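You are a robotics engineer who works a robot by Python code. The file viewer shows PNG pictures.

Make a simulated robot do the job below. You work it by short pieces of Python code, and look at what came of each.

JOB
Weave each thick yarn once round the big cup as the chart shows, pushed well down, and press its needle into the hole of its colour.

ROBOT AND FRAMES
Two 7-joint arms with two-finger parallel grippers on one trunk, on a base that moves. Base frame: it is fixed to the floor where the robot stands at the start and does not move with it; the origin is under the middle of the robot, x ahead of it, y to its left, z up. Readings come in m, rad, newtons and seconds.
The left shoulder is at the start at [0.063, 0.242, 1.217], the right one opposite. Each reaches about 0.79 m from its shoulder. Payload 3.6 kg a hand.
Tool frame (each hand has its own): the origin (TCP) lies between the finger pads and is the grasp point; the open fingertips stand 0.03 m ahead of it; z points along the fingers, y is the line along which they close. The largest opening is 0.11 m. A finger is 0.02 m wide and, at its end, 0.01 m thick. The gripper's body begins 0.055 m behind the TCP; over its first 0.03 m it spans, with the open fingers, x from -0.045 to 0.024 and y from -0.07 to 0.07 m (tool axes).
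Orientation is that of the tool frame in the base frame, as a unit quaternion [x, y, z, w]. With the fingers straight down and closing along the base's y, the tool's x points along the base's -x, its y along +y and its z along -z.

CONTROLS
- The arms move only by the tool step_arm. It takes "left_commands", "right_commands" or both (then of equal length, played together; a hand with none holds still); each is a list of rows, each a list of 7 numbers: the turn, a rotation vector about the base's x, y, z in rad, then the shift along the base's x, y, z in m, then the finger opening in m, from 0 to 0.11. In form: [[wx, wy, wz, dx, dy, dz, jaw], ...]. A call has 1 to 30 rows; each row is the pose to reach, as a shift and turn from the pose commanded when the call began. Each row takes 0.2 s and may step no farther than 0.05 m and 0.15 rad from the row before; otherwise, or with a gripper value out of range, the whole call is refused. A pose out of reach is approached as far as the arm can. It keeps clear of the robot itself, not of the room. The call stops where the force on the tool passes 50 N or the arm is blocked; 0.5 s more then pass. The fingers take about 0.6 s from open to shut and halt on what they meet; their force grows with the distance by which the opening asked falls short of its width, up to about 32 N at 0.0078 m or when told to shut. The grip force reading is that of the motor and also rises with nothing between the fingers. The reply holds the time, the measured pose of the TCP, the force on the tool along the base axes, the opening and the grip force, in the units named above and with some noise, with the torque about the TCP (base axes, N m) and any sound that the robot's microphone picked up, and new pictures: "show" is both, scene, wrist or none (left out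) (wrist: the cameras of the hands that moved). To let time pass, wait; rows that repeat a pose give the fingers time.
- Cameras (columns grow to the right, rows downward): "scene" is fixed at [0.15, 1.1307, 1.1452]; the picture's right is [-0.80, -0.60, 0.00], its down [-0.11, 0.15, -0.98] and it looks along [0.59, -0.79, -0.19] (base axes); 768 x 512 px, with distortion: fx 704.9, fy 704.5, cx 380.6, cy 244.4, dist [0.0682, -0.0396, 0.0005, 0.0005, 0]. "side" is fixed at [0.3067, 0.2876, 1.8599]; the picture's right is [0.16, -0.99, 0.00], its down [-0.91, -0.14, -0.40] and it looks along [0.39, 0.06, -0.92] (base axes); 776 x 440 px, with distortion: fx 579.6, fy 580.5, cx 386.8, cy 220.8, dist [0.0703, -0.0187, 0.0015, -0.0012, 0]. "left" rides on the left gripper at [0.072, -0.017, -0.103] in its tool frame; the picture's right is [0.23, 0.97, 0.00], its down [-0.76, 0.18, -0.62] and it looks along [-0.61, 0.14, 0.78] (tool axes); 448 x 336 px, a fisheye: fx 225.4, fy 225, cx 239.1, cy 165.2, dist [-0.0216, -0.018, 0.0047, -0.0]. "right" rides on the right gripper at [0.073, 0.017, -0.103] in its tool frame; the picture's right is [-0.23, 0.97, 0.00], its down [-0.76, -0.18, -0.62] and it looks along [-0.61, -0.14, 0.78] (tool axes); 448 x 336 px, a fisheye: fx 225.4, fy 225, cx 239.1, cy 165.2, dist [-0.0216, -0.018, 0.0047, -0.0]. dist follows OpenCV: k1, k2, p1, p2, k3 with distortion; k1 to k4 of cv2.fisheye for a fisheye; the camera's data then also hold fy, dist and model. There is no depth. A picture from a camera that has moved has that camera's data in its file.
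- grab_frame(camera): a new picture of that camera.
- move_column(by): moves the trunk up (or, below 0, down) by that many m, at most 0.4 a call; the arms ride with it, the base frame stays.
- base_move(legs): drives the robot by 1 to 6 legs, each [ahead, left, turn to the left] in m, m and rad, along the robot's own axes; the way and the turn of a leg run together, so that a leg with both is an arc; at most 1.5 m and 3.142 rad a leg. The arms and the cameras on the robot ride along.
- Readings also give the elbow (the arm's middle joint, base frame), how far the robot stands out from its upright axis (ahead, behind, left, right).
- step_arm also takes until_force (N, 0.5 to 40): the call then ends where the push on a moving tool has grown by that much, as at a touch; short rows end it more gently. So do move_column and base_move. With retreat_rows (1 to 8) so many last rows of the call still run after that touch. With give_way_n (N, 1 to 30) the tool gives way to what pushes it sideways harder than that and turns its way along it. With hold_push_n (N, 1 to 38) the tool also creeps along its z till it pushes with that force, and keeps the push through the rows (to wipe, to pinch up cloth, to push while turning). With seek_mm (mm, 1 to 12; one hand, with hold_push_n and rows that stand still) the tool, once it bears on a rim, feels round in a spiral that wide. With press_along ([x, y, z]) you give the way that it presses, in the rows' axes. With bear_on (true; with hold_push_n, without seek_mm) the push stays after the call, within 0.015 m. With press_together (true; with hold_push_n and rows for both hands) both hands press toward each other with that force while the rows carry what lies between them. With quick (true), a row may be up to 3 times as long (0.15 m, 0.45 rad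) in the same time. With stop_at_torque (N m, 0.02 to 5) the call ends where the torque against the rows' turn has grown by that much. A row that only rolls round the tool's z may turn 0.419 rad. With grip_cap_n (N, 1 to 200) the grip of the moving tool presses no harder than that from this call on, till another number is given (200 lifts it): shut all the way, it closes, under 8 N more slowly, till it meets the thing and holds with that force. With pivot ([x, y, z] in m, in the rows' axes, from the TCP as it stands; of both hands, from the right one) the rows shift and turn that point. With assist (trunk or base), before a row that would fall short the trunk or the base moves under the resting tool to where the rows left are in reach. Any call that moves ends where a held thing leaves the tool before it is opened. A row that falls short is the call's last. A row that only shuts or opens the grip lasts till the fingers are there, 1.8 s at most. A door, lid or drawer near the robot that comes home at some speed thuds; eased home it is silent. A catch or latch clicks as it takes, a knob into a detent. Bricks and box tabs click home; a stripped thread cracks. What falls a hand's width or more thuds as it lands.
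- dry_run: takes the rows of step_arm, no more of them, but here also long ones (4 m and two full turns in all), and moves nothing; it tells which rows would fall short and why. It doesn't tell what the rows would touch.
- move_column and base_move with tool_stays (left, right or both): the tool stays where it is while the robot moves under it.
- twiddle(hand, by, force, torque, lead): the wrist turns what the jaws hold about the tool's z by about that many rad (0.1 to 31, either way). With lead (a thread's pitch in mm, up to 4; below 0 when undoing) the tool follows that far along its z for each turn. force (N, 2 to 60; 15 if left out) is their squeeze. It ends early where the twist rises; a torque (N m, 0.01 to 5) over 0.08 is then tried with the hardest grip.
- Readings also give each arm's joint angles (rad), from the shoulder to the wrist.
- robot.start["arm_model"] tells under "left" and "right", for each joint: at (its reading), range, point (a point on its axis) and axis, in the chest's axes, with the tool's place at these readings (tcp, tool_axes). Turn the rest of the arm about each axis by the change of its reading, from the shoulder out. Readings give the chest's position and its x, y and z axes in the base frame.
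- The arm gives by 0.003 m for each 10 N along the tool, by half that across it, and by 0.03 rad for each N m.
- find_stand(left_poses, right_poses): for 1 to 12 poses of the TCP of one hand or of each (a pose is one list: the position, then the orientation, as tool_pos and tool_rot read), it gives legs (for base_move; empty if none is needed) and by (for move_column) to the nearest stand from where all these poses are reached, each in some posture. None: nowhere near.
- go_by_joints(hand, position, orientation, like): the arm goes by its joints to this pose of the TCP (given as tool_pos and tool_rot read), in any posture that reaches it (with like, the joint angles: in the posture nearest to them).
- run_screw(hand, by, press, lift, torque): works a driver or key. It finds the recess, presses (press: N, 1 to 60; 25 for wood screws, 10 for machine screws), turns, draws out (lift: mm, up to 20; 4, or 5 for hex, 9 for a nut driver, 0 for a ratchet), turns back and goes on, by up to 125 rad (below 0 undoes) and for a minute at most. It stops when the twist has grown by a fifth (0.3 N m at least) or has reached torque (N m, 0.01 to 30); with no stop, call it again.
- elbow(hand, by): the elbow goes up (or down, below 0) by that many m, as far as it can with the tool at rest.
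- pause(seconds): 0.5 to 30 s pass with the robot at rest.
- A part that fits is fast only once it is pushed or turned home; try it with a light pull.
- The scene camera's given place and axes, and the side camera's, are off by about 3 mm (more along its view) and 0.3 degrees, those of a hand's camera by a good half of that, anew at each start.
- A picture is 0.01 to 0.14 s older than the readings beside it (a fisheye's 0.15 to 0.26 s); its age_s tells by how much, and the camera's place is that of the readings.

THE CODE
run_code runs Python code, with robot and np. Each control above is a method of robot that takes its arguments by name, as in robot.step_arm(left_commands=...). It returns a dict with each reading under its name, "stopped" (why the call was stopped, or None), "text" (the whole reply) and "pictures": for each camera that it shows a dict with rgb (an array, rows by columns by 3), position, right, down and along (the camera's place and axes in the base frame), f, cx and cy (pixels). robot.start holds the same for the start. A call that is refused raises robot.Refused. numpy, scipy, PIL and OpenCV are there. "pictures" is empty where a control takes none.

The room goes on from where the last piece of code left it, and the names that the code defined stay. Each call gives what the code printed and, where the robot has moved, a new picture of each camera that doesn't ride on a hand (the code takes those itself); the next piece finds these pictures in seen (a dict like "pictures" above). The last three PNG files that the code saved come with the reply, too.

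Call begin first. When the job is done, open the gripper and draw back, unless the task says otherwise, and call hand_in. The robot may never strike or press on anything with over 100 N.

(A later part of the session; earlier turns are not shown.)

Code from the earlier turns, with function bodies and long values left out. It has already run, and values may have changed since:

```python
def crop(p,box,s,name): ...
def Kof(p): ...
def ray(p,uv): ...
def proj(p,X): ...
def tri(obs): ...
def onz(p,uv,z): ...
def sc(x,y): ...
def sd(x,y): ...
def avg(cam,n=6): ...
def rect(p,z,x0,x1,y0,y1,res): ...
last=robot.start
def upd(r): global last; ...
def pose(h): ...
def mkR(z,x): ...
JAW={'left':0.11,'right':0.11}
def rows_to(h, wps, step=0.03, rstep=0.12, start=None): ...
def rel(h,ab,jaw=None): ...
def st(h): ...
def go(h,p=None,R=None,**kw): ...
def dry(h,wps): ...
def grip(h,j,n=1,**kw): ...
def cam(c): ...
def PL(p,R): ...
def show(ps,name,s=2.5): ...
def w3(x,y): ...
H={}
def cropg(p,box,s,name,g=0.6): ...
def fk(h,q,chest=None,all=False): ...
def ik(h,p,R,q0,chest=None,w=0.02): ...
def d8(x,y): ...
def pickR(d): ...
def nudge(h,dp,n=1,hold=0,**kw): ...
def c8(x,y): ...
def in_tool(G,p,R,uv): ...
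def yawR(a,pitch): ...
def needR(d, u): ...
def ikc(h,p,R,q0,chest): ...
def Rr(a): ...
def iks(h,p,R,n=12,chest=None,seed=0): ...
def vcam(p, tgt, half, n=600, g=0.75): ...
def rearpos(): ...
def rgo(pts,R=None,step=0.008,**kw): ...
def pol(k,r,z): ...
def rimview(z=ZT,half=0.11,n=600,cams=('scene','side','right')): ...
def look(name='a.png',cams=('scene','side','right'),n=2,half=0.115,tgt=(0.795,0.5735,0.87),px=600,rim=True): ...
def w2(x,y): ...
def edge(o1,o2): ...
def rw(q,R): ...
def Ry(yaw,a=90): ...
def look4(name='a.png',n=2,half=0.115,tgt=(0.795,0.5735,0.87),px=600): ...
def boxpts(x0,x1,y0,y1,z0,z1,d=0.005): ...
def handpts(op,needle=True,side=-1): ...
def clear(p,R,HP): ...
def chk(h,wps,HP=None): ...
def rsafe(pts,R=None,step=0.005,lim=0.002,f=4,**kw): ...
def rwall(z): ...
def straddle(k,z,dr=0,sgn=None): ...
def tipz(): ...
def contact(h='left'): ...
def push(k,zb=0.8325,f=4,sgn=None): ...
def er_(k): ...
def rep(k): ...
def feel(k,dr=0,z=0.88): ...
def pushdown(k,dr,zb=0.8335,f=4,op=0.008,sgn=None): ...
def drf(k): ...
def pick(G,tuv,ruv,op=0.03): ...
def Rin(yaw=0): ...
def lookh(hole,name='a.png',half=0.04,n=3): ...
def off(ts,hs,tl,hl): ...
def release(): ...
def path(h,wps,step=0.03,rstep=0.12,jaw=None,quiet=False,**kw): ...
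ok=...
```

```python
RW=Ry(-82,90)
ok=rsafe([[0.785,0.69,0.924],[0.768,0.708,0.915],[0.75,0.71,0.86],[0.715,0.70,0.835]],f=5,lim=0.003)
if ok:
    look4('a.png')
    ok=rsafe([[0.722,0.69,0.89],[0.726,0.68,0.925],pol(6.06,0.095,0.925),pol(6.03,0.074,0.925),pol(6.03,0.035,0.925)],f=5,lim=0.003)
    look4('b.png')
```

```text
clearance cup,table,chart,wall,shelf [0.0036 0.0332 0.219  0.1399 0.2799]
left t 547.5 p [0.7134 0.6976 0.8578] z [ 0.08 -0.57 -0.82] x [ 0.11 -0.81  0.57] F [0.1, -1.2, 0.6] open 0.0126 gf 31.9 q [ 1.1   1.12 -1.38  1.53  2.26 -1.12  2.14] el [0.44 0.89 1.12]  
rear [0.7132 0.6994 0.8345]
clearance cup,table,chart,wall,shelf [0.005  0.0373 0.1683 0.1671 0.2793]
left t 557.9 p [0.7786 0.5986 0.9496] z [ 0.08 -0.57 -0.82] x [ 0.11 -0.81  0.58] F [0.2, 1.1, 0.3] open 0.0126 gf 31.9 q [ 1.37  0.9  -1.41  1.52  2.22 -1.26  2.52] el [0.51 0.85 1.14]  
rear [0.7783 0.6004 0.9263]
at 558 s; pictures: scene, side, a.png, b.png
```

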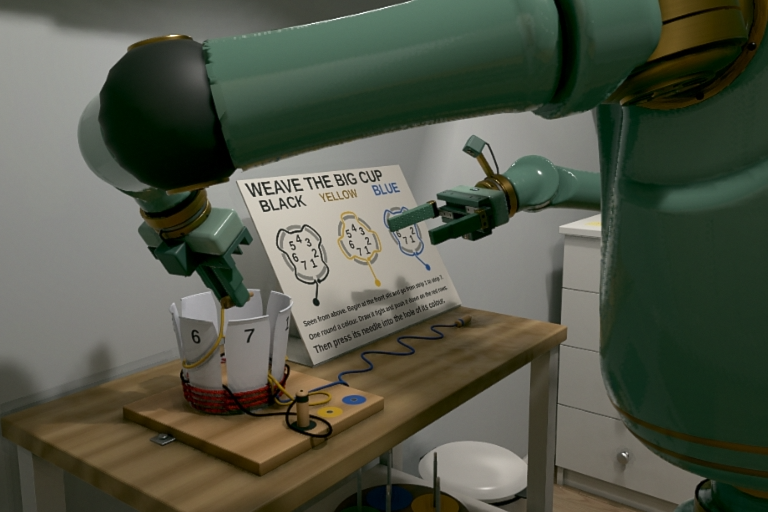

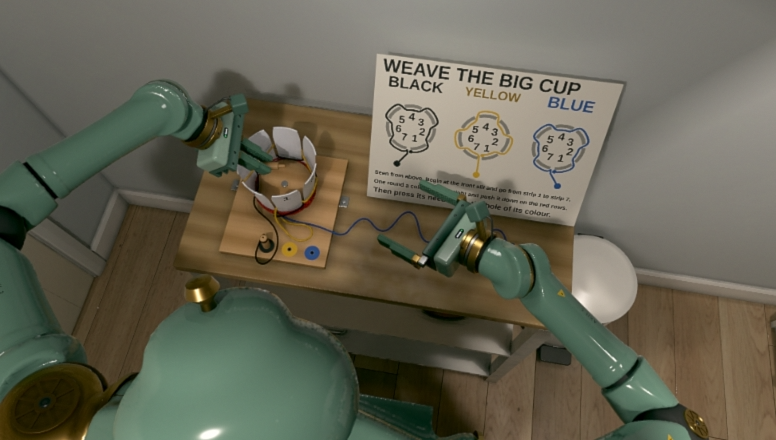

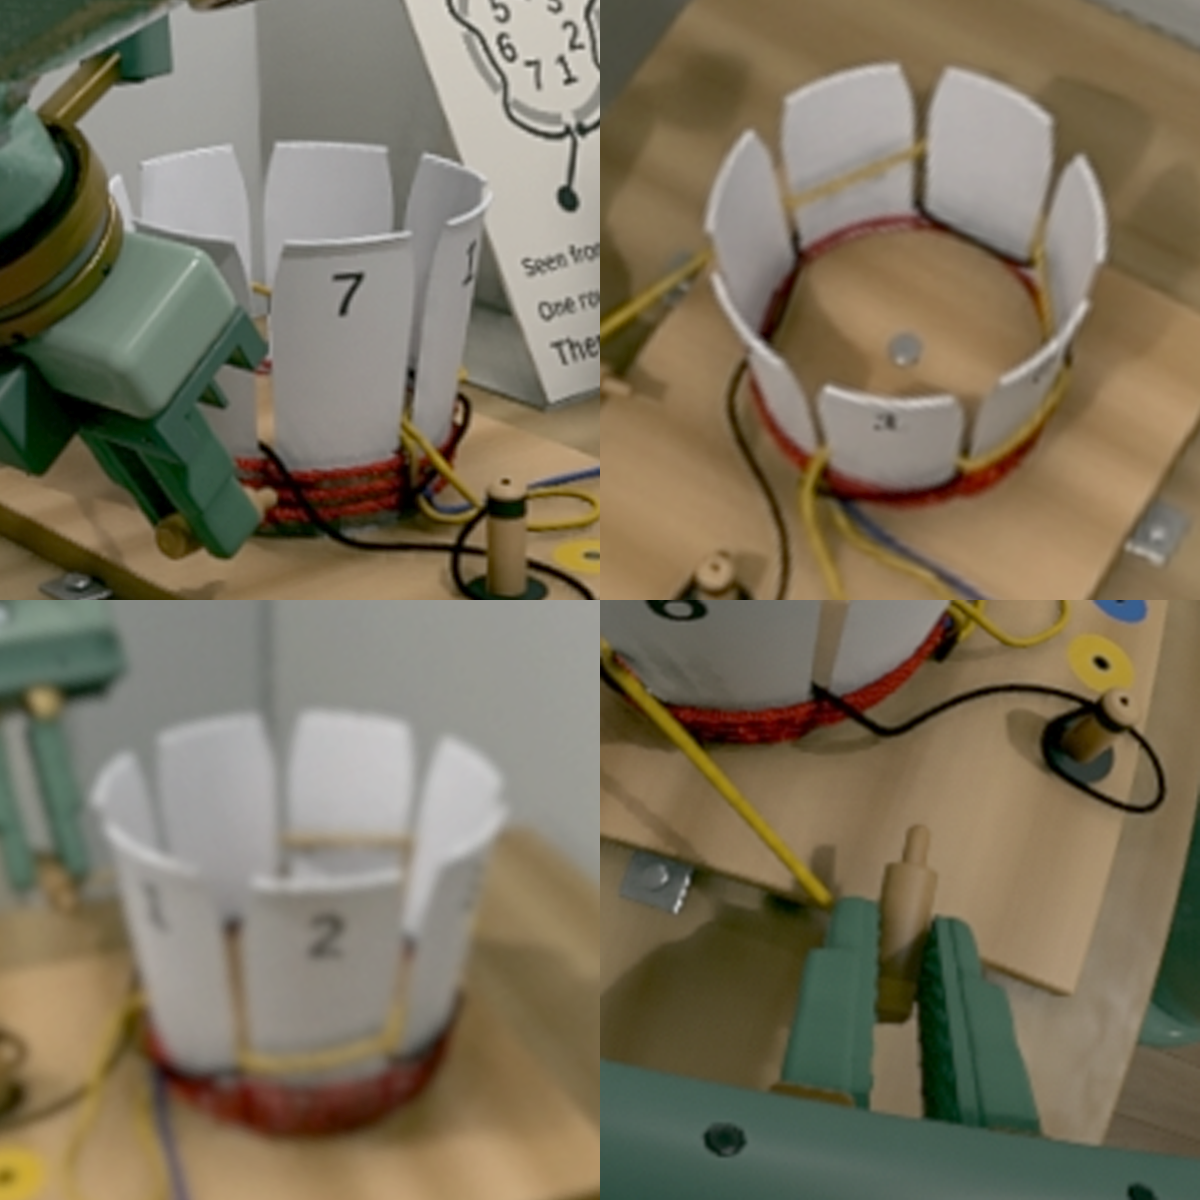

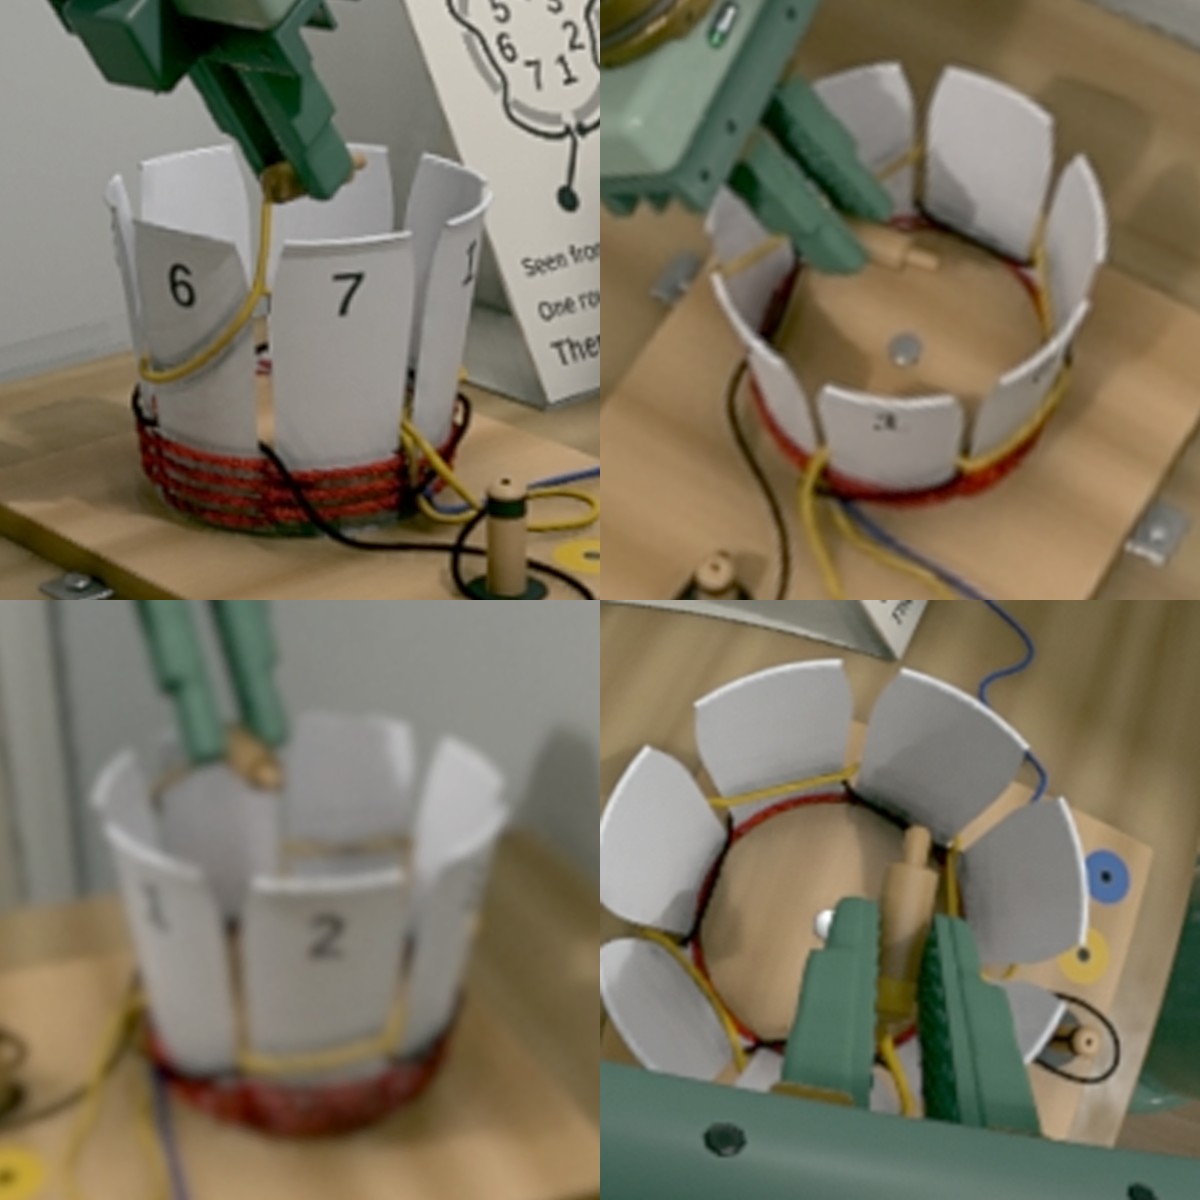

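```python
RW=Ry(-88,90)
ok=rsafe([[0.79,0.588,0.90],[0.808,0.574,0.886],[0.805,0.574,0.923],[0.795,0.55,0.925],pol(7.2,0.04,0.925),pol(7.05,0.074,0.925),pol(7.12,0.095,0.925)],f=5,lim=0.003)
if ok: look4('a.png')
```

```text
clearance cup,table,chart,wall,shelf [0.005  0.084  0.1222 0.1344 0.2793]
left t 563.1 p [0.803  0.57   0.9468] z [ 0.02 -0.57 -0.82] x [ 0.03 -0.82  0.57] F [-0.4, 0.2, -0.5] open 0.0126 gf 32.3 q [ 1.38  0.75 -1.4   1.35  2.26 -1.35  2.44] el [0.54 0.82 1.13] STOP stopped in row 24 (left hand): the force on the tool changed by as much as was asked; the commanded pose now lies on the row's line, as far along as the tool got
rear [0.803  0.5718 0.9235]
at 563 s; pictures: scene, side
```

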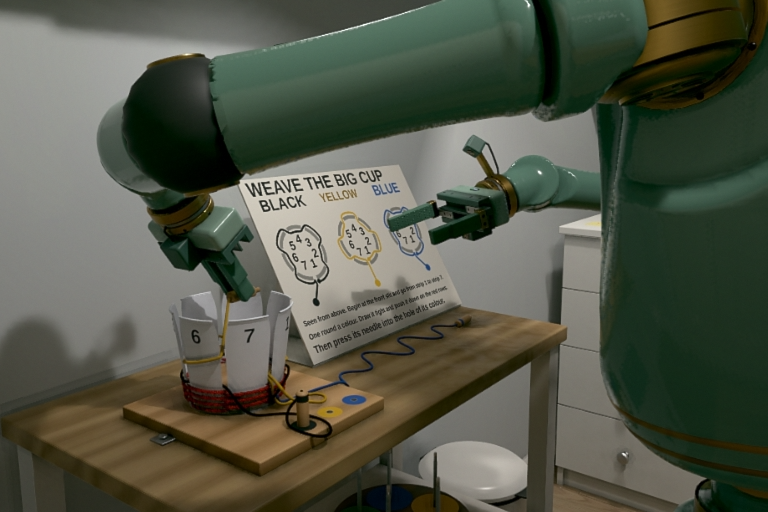

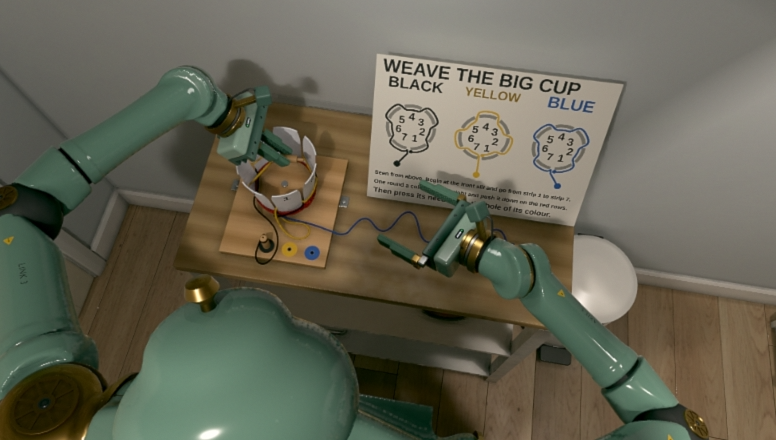

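```python
look4('a.png')
ok=rsafe([[0.797,0.558,0.925],pol(7.2,0.04,0.925),pol(7.05,0.074,0.925),pol(7.12,0.095,0.925)],f=5,lim=0.003,step=0.004)
look4('b.png')
```

```text
clearance cup,table,chart,wall,shelf [0.005  0.1218 0.1268 0.1411 0.2793]
left t 569.9 p [0.7062 0.5624 0.948 ] z [ 0.02 -0.57 -0.82] x [ 0.02 -0.82  0.57] F [4.3, 2.3, -1.9] open 0.0126 gf 32.3 q [ 1.34  0.98 -1.43  1.84  2.1  -1.19  2.63] el [0.49 0.87 1.14]  
rear [0.7061 0.5643 0.9247]
at 571 s; pictures: scene, side, a.png, b.png
```

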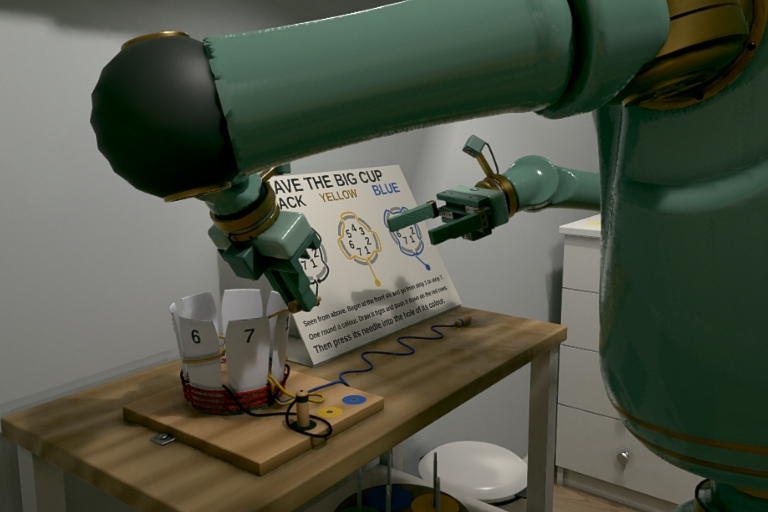

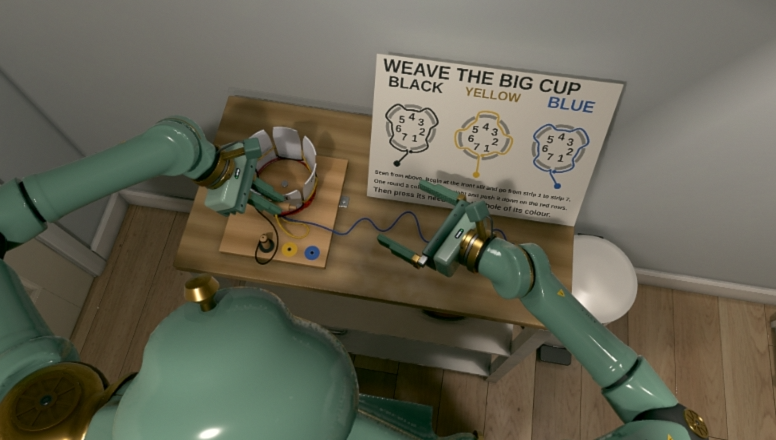

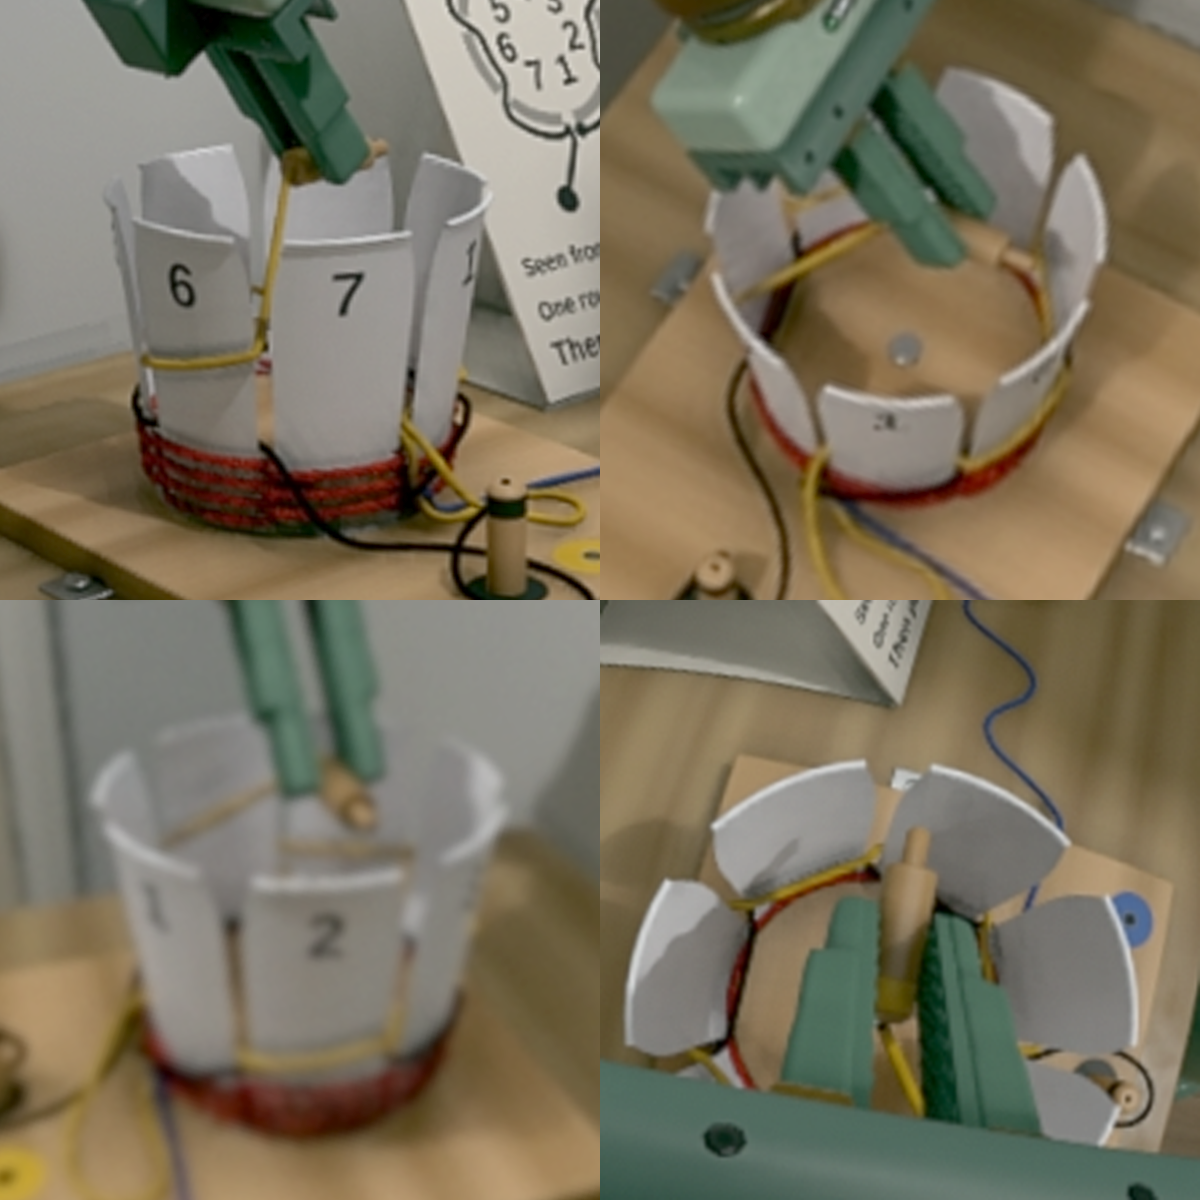

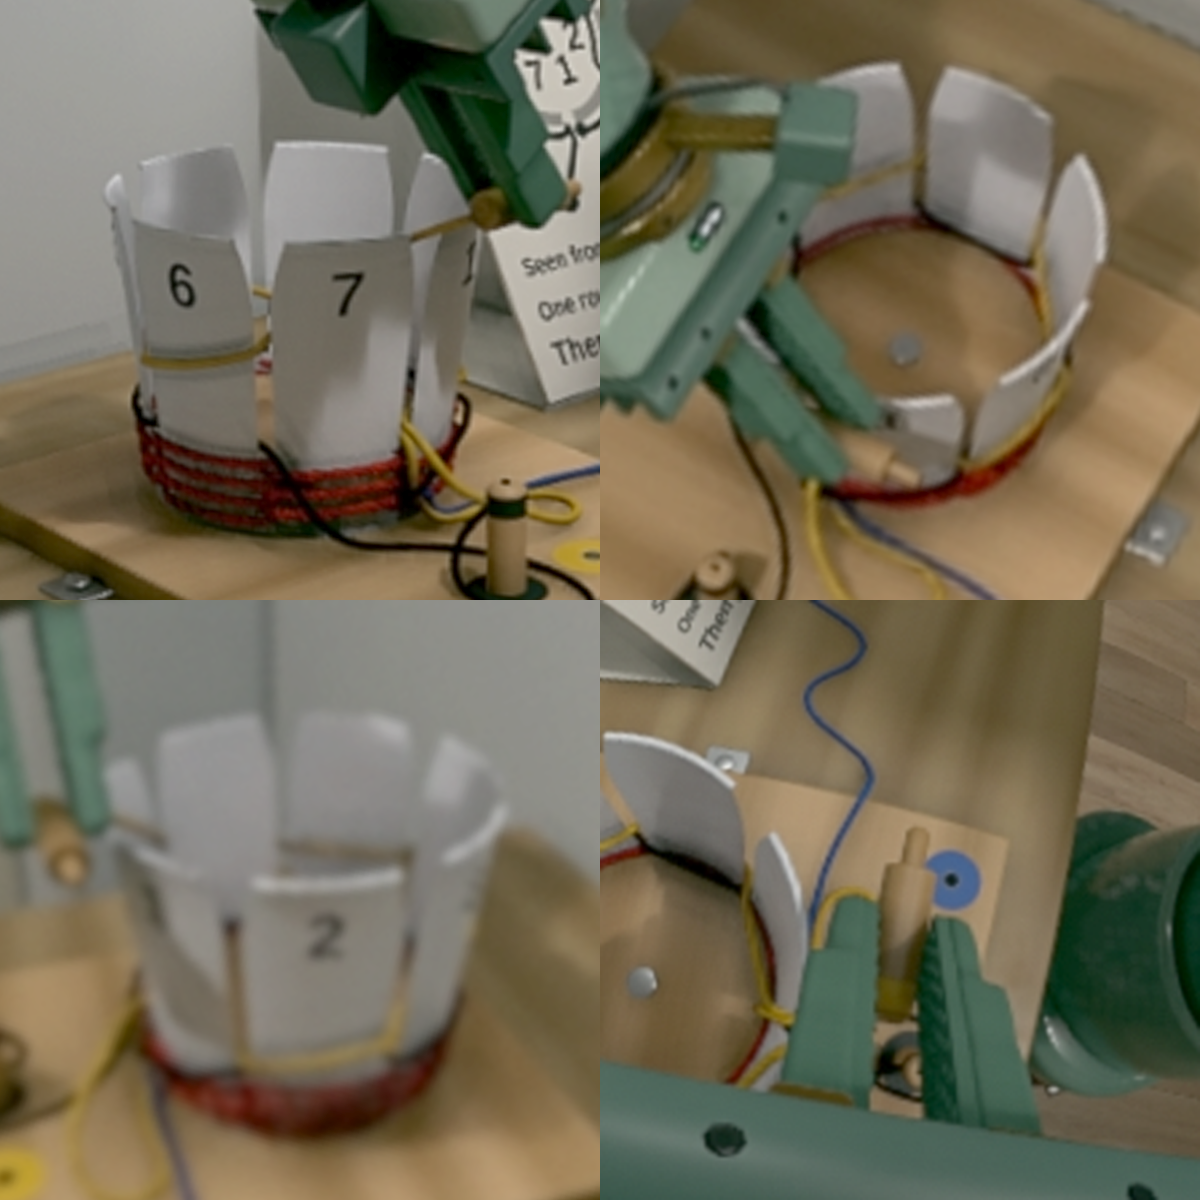

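```python
RW=Ry(-95,80)
ok=rsafe([(np.array([0.701,0.567,0.915]),Ry(-88)),(np.array([0.696,0.563,0.90]),Ry(-90,86)),[0.692,0.558,0.878]],f=4,lim=0.002,step=0.003)
look4('a.png')
```

```text
clearance cup,table,chart,wall,shelf [0.005  0.0733 0.184  0.2379 0.2827]
left t 574.7 p [0.69   0.5573 0.9099] z [ 0.1  -0.58 -0.81] x [-0.14 -0.81  0.57] F [3.0, 1.2, 0.7] open 0.0126 gf 32.0 q [ 1.21  1.01 -1.42  1.91  1.88 -1.01  2.48] el [0.48 0.87 1.12] STOP stopped in row 18 (left hand): the force on the tool changed by as much as was asked; the commanded pose now lies on the row's line, as far along as the tool got
rear [0.6939 0.5589 0.8869]
at 575 s; pictures: scene, side, a.png
```

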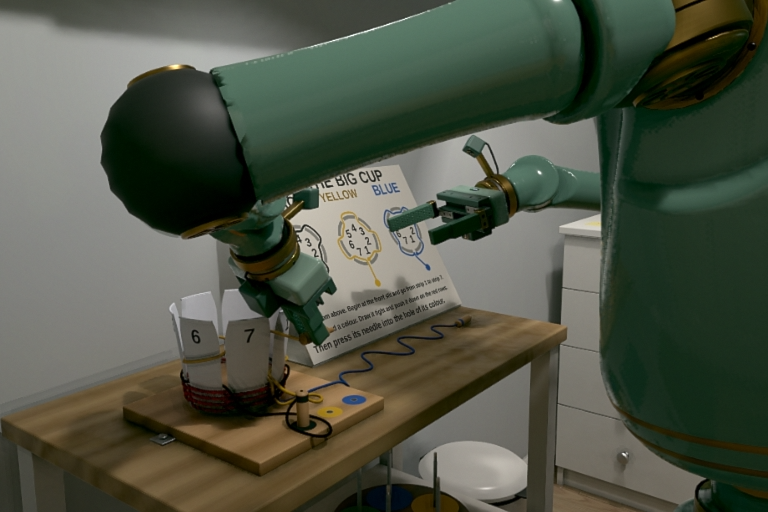

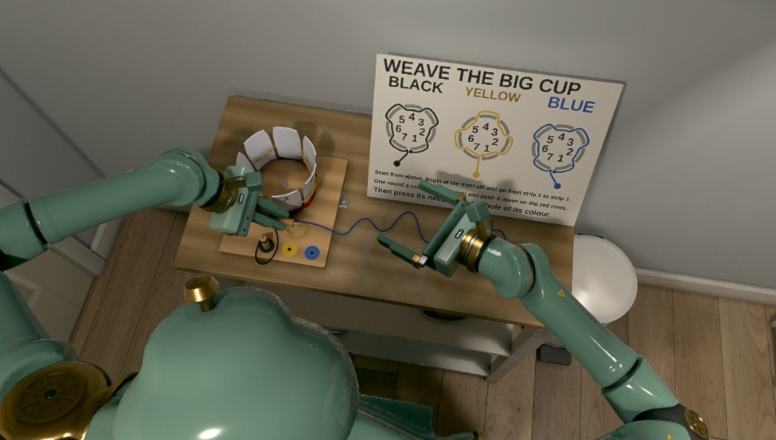

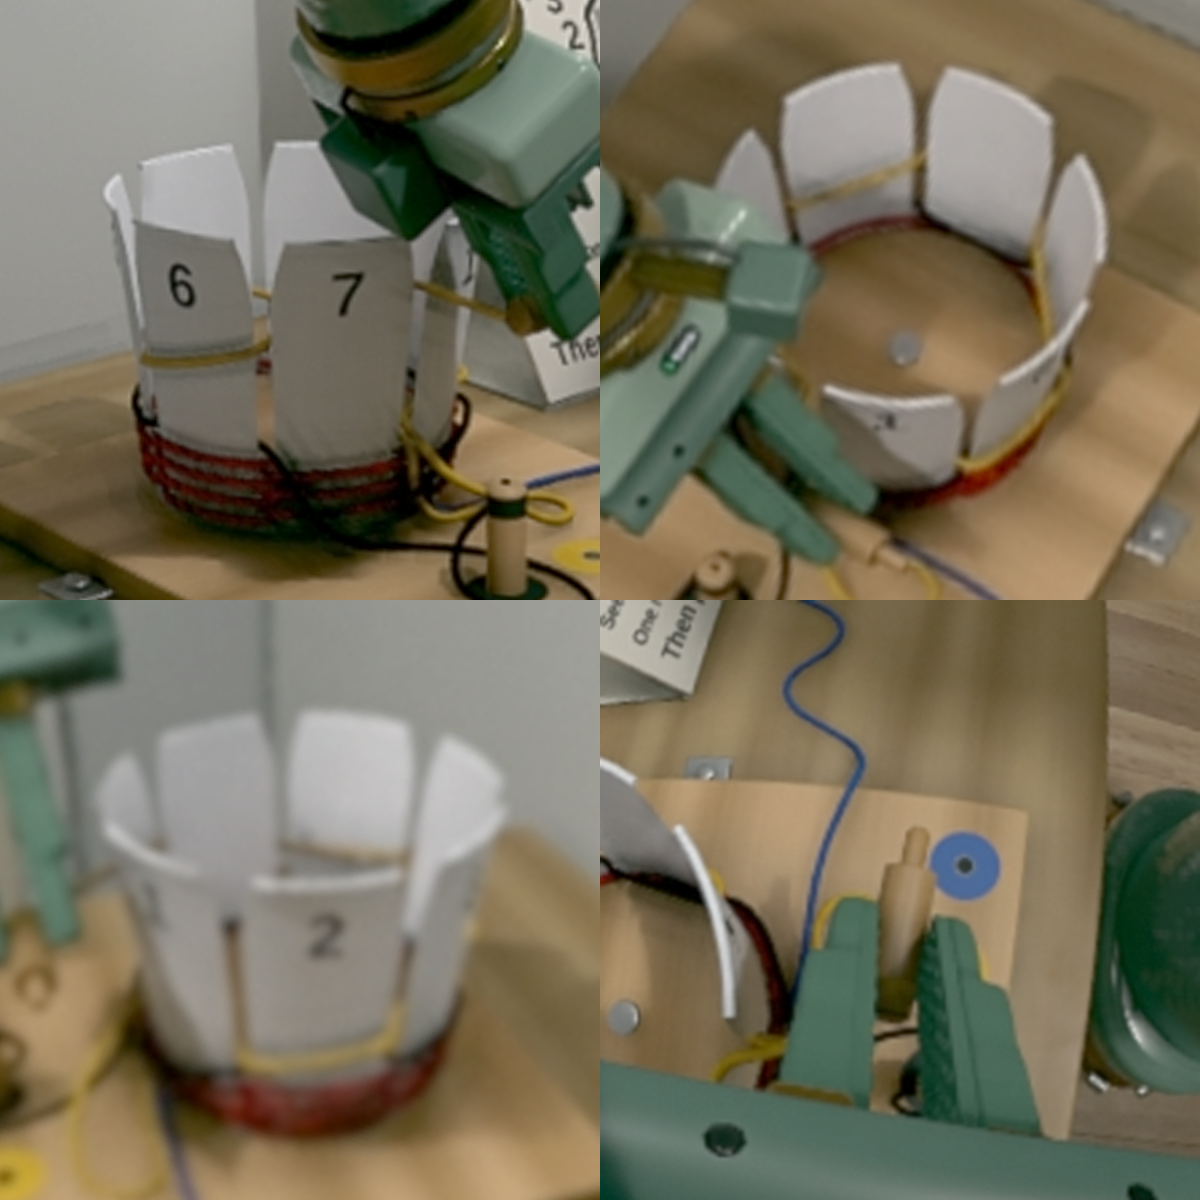

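```python
OBST=[H['black']]
_clear=clear
def clear(p,R,HP):
    c=_clear(p,R,HP);X=p+R.apply(HP)
    for h in OBST:
        d=np.hypot(np.maximum(np.hypot(X[:,0]-h[0],X[:,1]-h[1])-0.008,0),np.maximum(X[:,2]-0.837,0)).min();c[0]=min(c[0],d)
    return c
def draw(pts,fmax=8,step=0.003,n=3):
    W=[rw(q[0],q[1]) if isinstance(q,tuple) else rw(q,RW) for q in pts]
    c=chk('left',W)
    if c[0]<0.003 or c[1]<0.003 or c[2]<0.01: print('NOT MOVED');return False
    ab=rows_to('left',W,step,0.04);log=[]
    for i in range(0,len(ab),n):
        upd(robot.step_arm(left_commands=rel('left',ab[i:i+n]),until_force=max(fmax-np.linalg.norm(last['left_ft_force'])+1,2)))
        F=np.linalg.norm(last['left_ft_force']);log.append(round(float(F),1))
        if F>fmax or np.linalg.norm(pose('left')[0]-ab[i:i+n][-1][0])>0.015: print('halt',log);st('left');print(rearpos());return False
    print(log);st('left');print(rearpos());return True
RW=Ry(-98,68)
draw([(np.array([0.68,0.545,0.872]),Ry(-96,72)),[0.662,0.52,0.852]])
look('a.png',rim=False,half=0.12)
```

```text
clearance cup,table,chart,wall,shelf [0.0065 0.0443 0.1813 0.2551 0.316 ]
[3.7, 4.8, 5.9, 5.5, 4.4, 4.7, 2.7, 4.9]
left t 583.4 p [0.6557 0.5204 0.8732] z [ 0.22 -0.61 -0.76] x [-0.33 -0.78  0.53] F [3.7, 3.1, 0.6] open 0.0126 gf 31.9 q [ 1.03  1.   -1.44  2.06  1.39 -0.78  2.52] el [0.46 0.87 1.09]  
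[0.6646 0.521  0.8516]
at 583 s; pictures: scene, side, a.png
```

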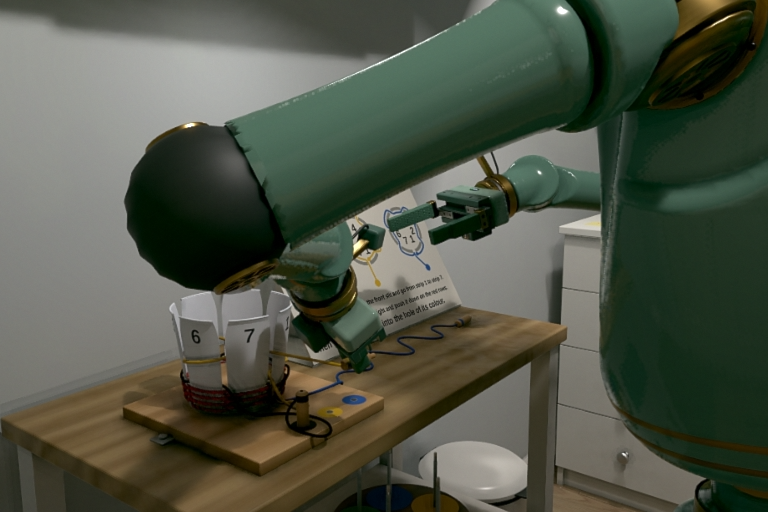

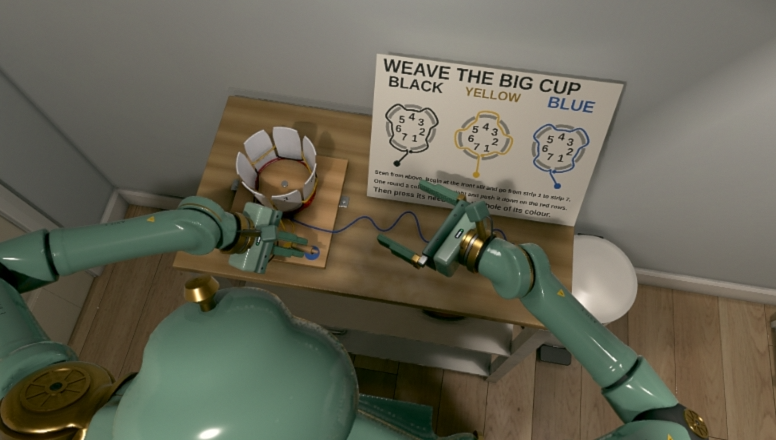

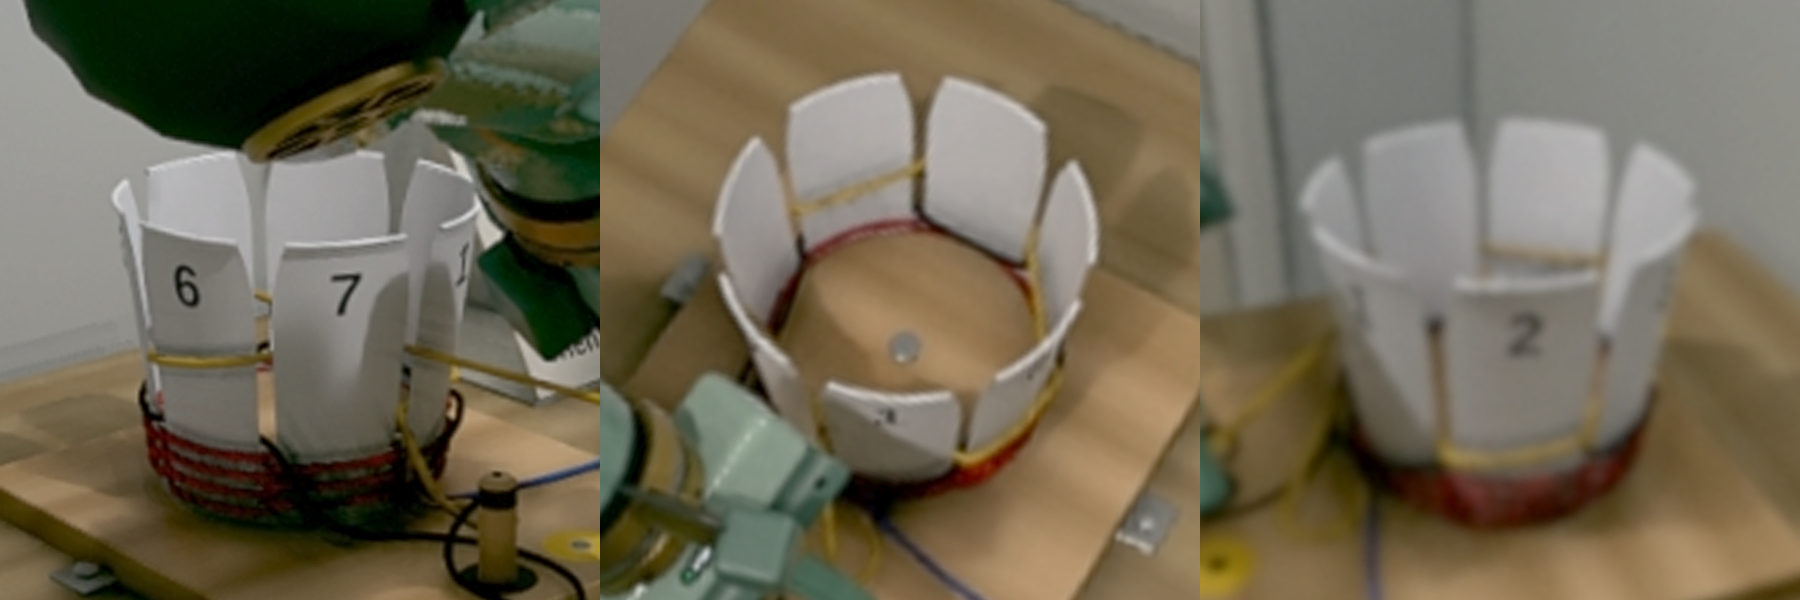

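```python
go('right',[0.69,0.24,0.97],mkR([0.36,0.9,-0.22],[0,0,1]))
ok=draw([[0.65,0.478,0.836]])
look('a.png',rim=False,half=0.07,tgt=(0.735,0.565,0.83),n=3)
```

```text
right t 584.6 p [0.6901 0.2405 0.9699] z [ 0.36  0.91 -0.22] x [0.08 0.21 0.98] F [-0.8, -0.4, -0.8] open 0.1099 gf 0.1 q [ 0.44  0.93 -0.65  1.97 -1.29  0.64 -1.32] el [ 0.38 -0.1   1.02]  
clearance cup,table,chart,wall,shelf [0.004  0.0321 0.1671 0.291  0.3552]
[4.0, 5.3, 5.5, 3.1, 5.6, 5.5]
left t 590.7 p [0.6424 0.477  0.8576] z [ 0.22 -0.61 -0.76] x [-0.33 -0.78  0.53] F [3.8, 3.8, 1.2] open 0.0126 gf 32.3 q [ 0.97  0.88 -1.43  2.06  1.2  -0.82  2.71] el [0.48 0.85 1.06]  
[0.6513 0.4775 0.836 ]
at 593 s; pictures: scene, side, a.png
```

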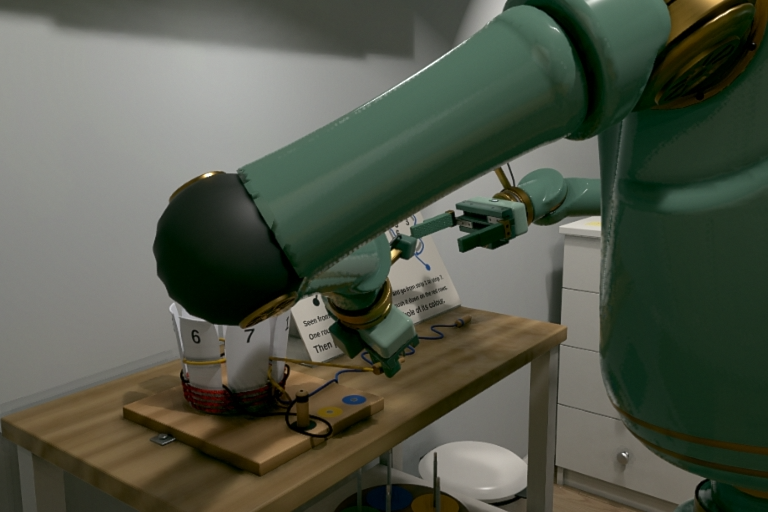

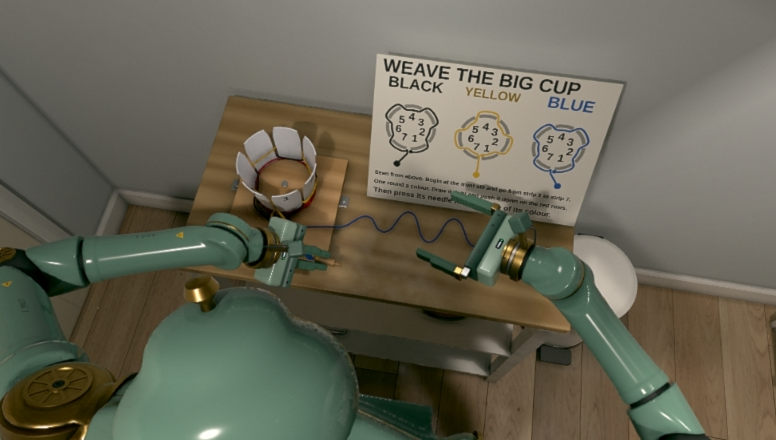

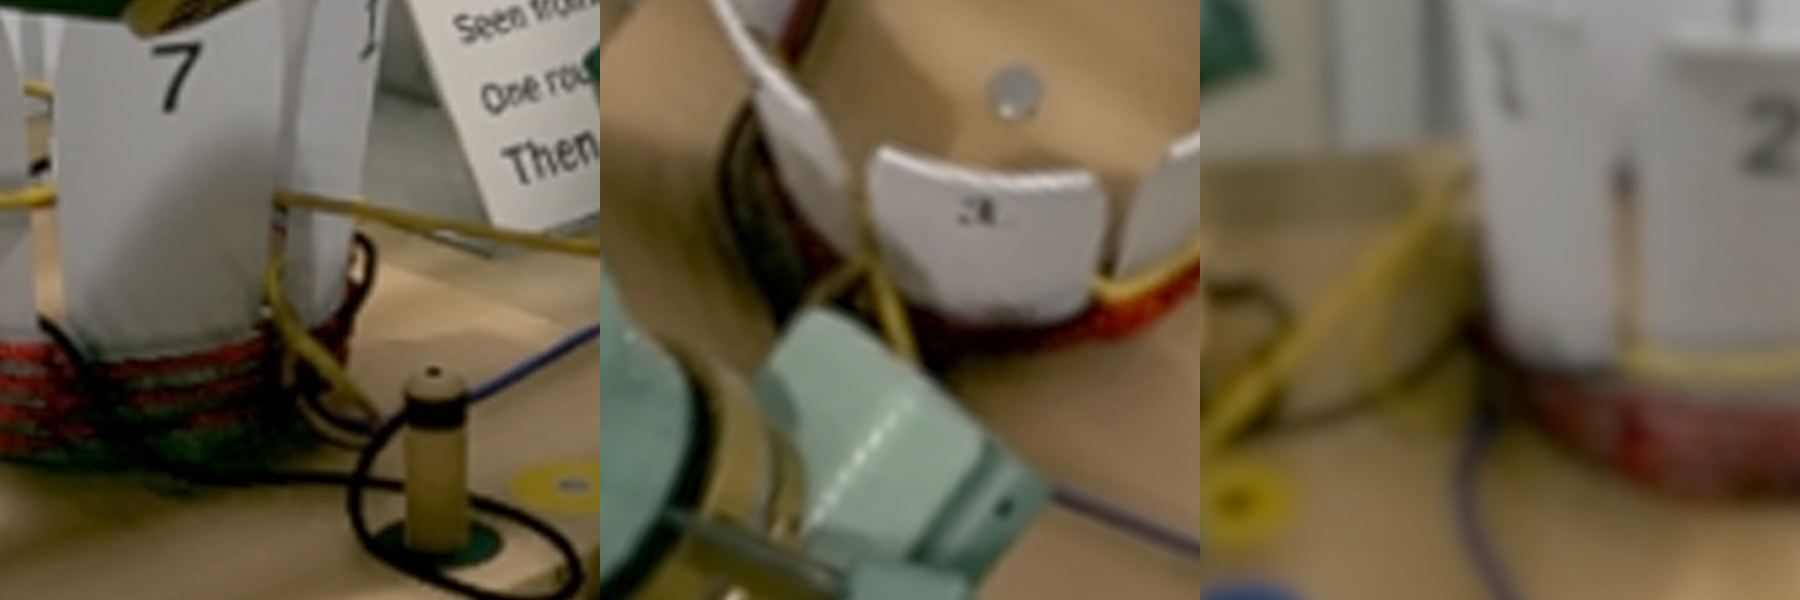

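```python
ok=draw([[0.645,0.455,0.822]])
look('a.png',rim=False,half=0.07,tgt=(0.735,0.565,0.83),n=3)
if ok:
    ok=draw([[0.643,0.44,0.812]],n=2)
    look('b.png',rim=False,half=0.07,tgt=(0.735,0.565,0.83),n=3)
```

```text
clearance cup,table,chart,wall,shelf [0.0245 0.0247 0.1587 0.3039 0.3719]
[4.2, 4.3, 4.5, 4.3]
left t 597.2 p [0.6373 0.456  0.8431] z [ 0.22 -0.61 -0.76] x [-0.33 -0.78  0.53] F [2.0, 3.7, 1.1] open 0.0126 gf 32.0 q [ 0.93  0.81 -1.43  2.03  1.12 -0.84  2.76] el [0.48 0.83 1.04]  
[0.6463 0.4565 0.8215]
clearance cup,table,chart,wall,shelf [0.0371 0.0193 0.1534 0.3086 0.3864]
[5.1, 5.8, 6.2, 5.1]
left t 600.5 p [0.6348 0.4387 0.834 ] z [ 0.22 -0.61 -0.76] x [-0.33 -0.78  0.53] F [2.9, 4.1, 0.9] open 0.0126 gf 32.3 q [ 0.9   0.75 -1.42  2.    1.07 -0.86  2.81] el [0.48 0.82 1.03]  
[0.6436 0.4393 0.8123]
at 602 s; pictures: scene, side, a.png, b.png
```

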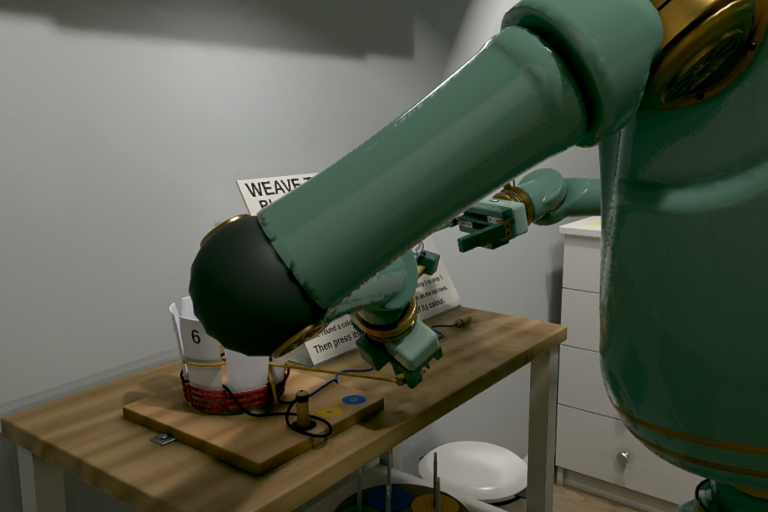

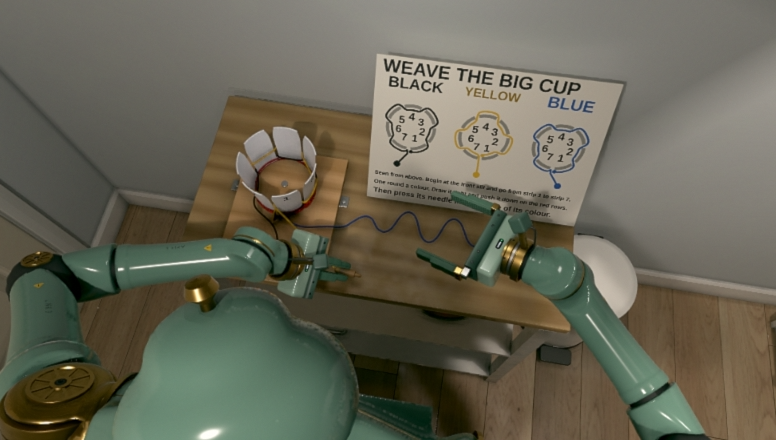

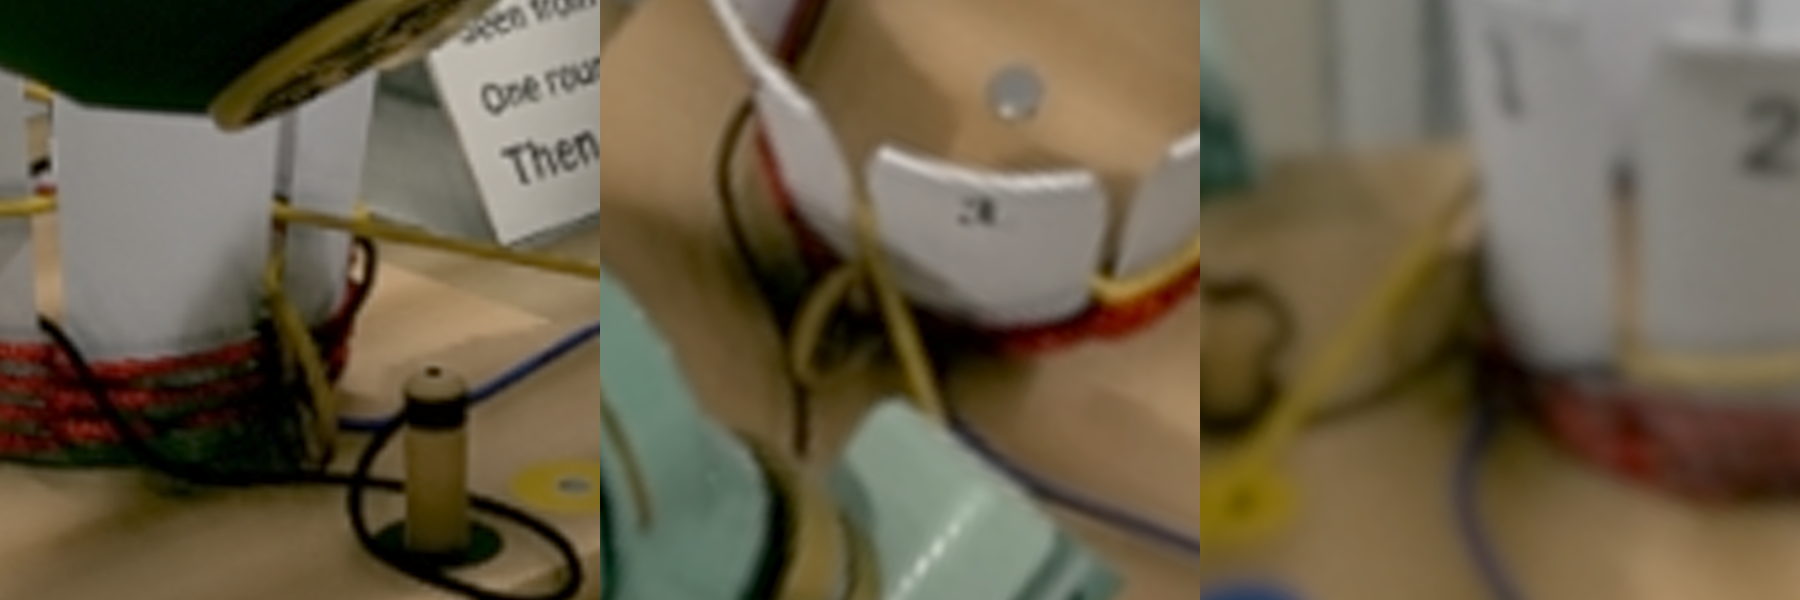

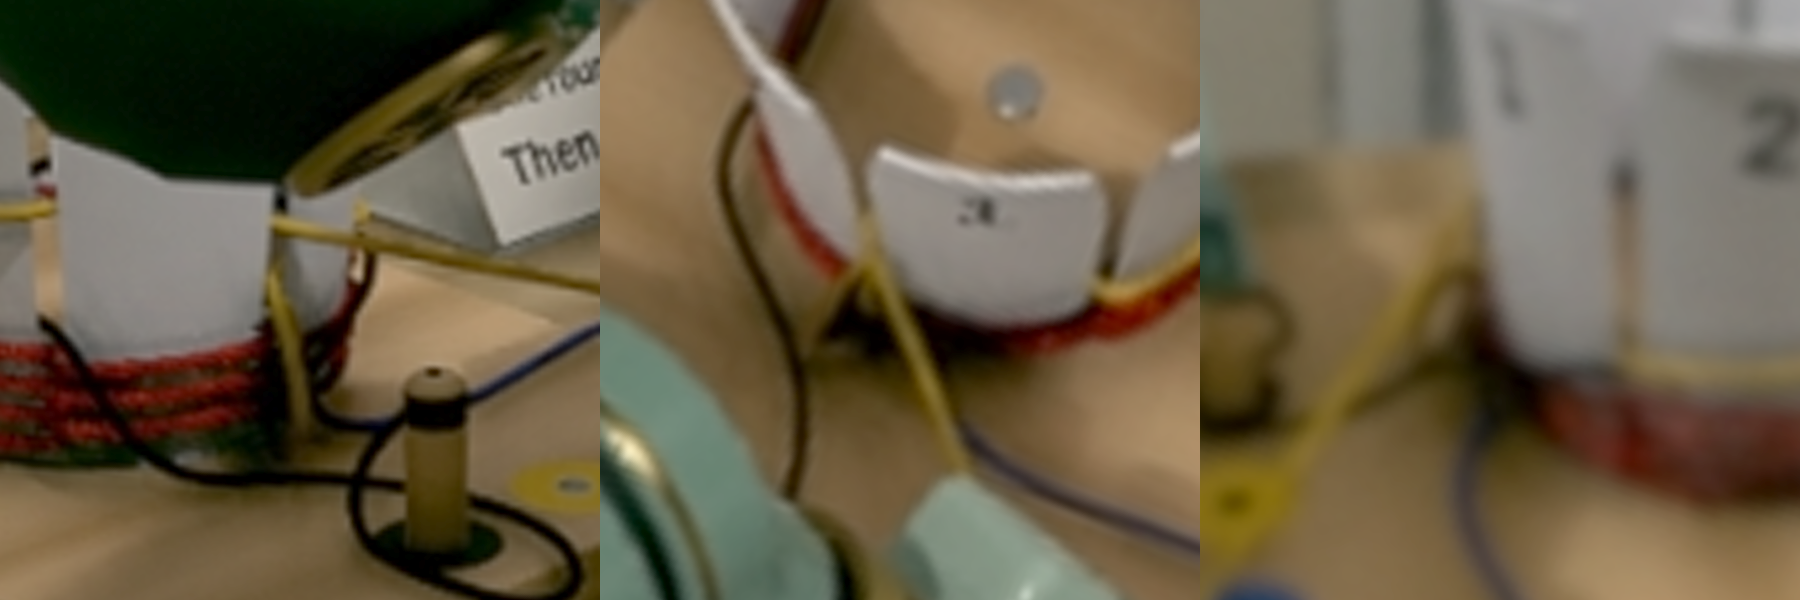

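```python
ok=draw([[0.645,0.41,0.805]],n=2,step=0.002,fmax=8)
look('a.png',rim=False,half=0.07,tgt=(0.735,0.565,0.83),n=3)
```

```text
clearance cup,table,chart,wall,shelf [0.0474 0.0123 0.1475 0.3093 0.3937]
[4.0, 4.8, 4.4, 3.4, 4.4, 5.9, 5.5, 4.3]
left t 609.2 p [0.6343 0.4108 0.8267] z [ 0.23 -0.61 -0.76] x [-0.33 -0.78  0.53] F [1.7, 4.0, 0.0] open 0.0126 gf 31.9 q [ 0.86  0.66 -1.39  1.96  1.02 -0.91  2.86] el [0.49 0.8  1.01]  
[0.6433 0.4114 0.8051]
at 609 s; pictures: scene, side, a.png
```

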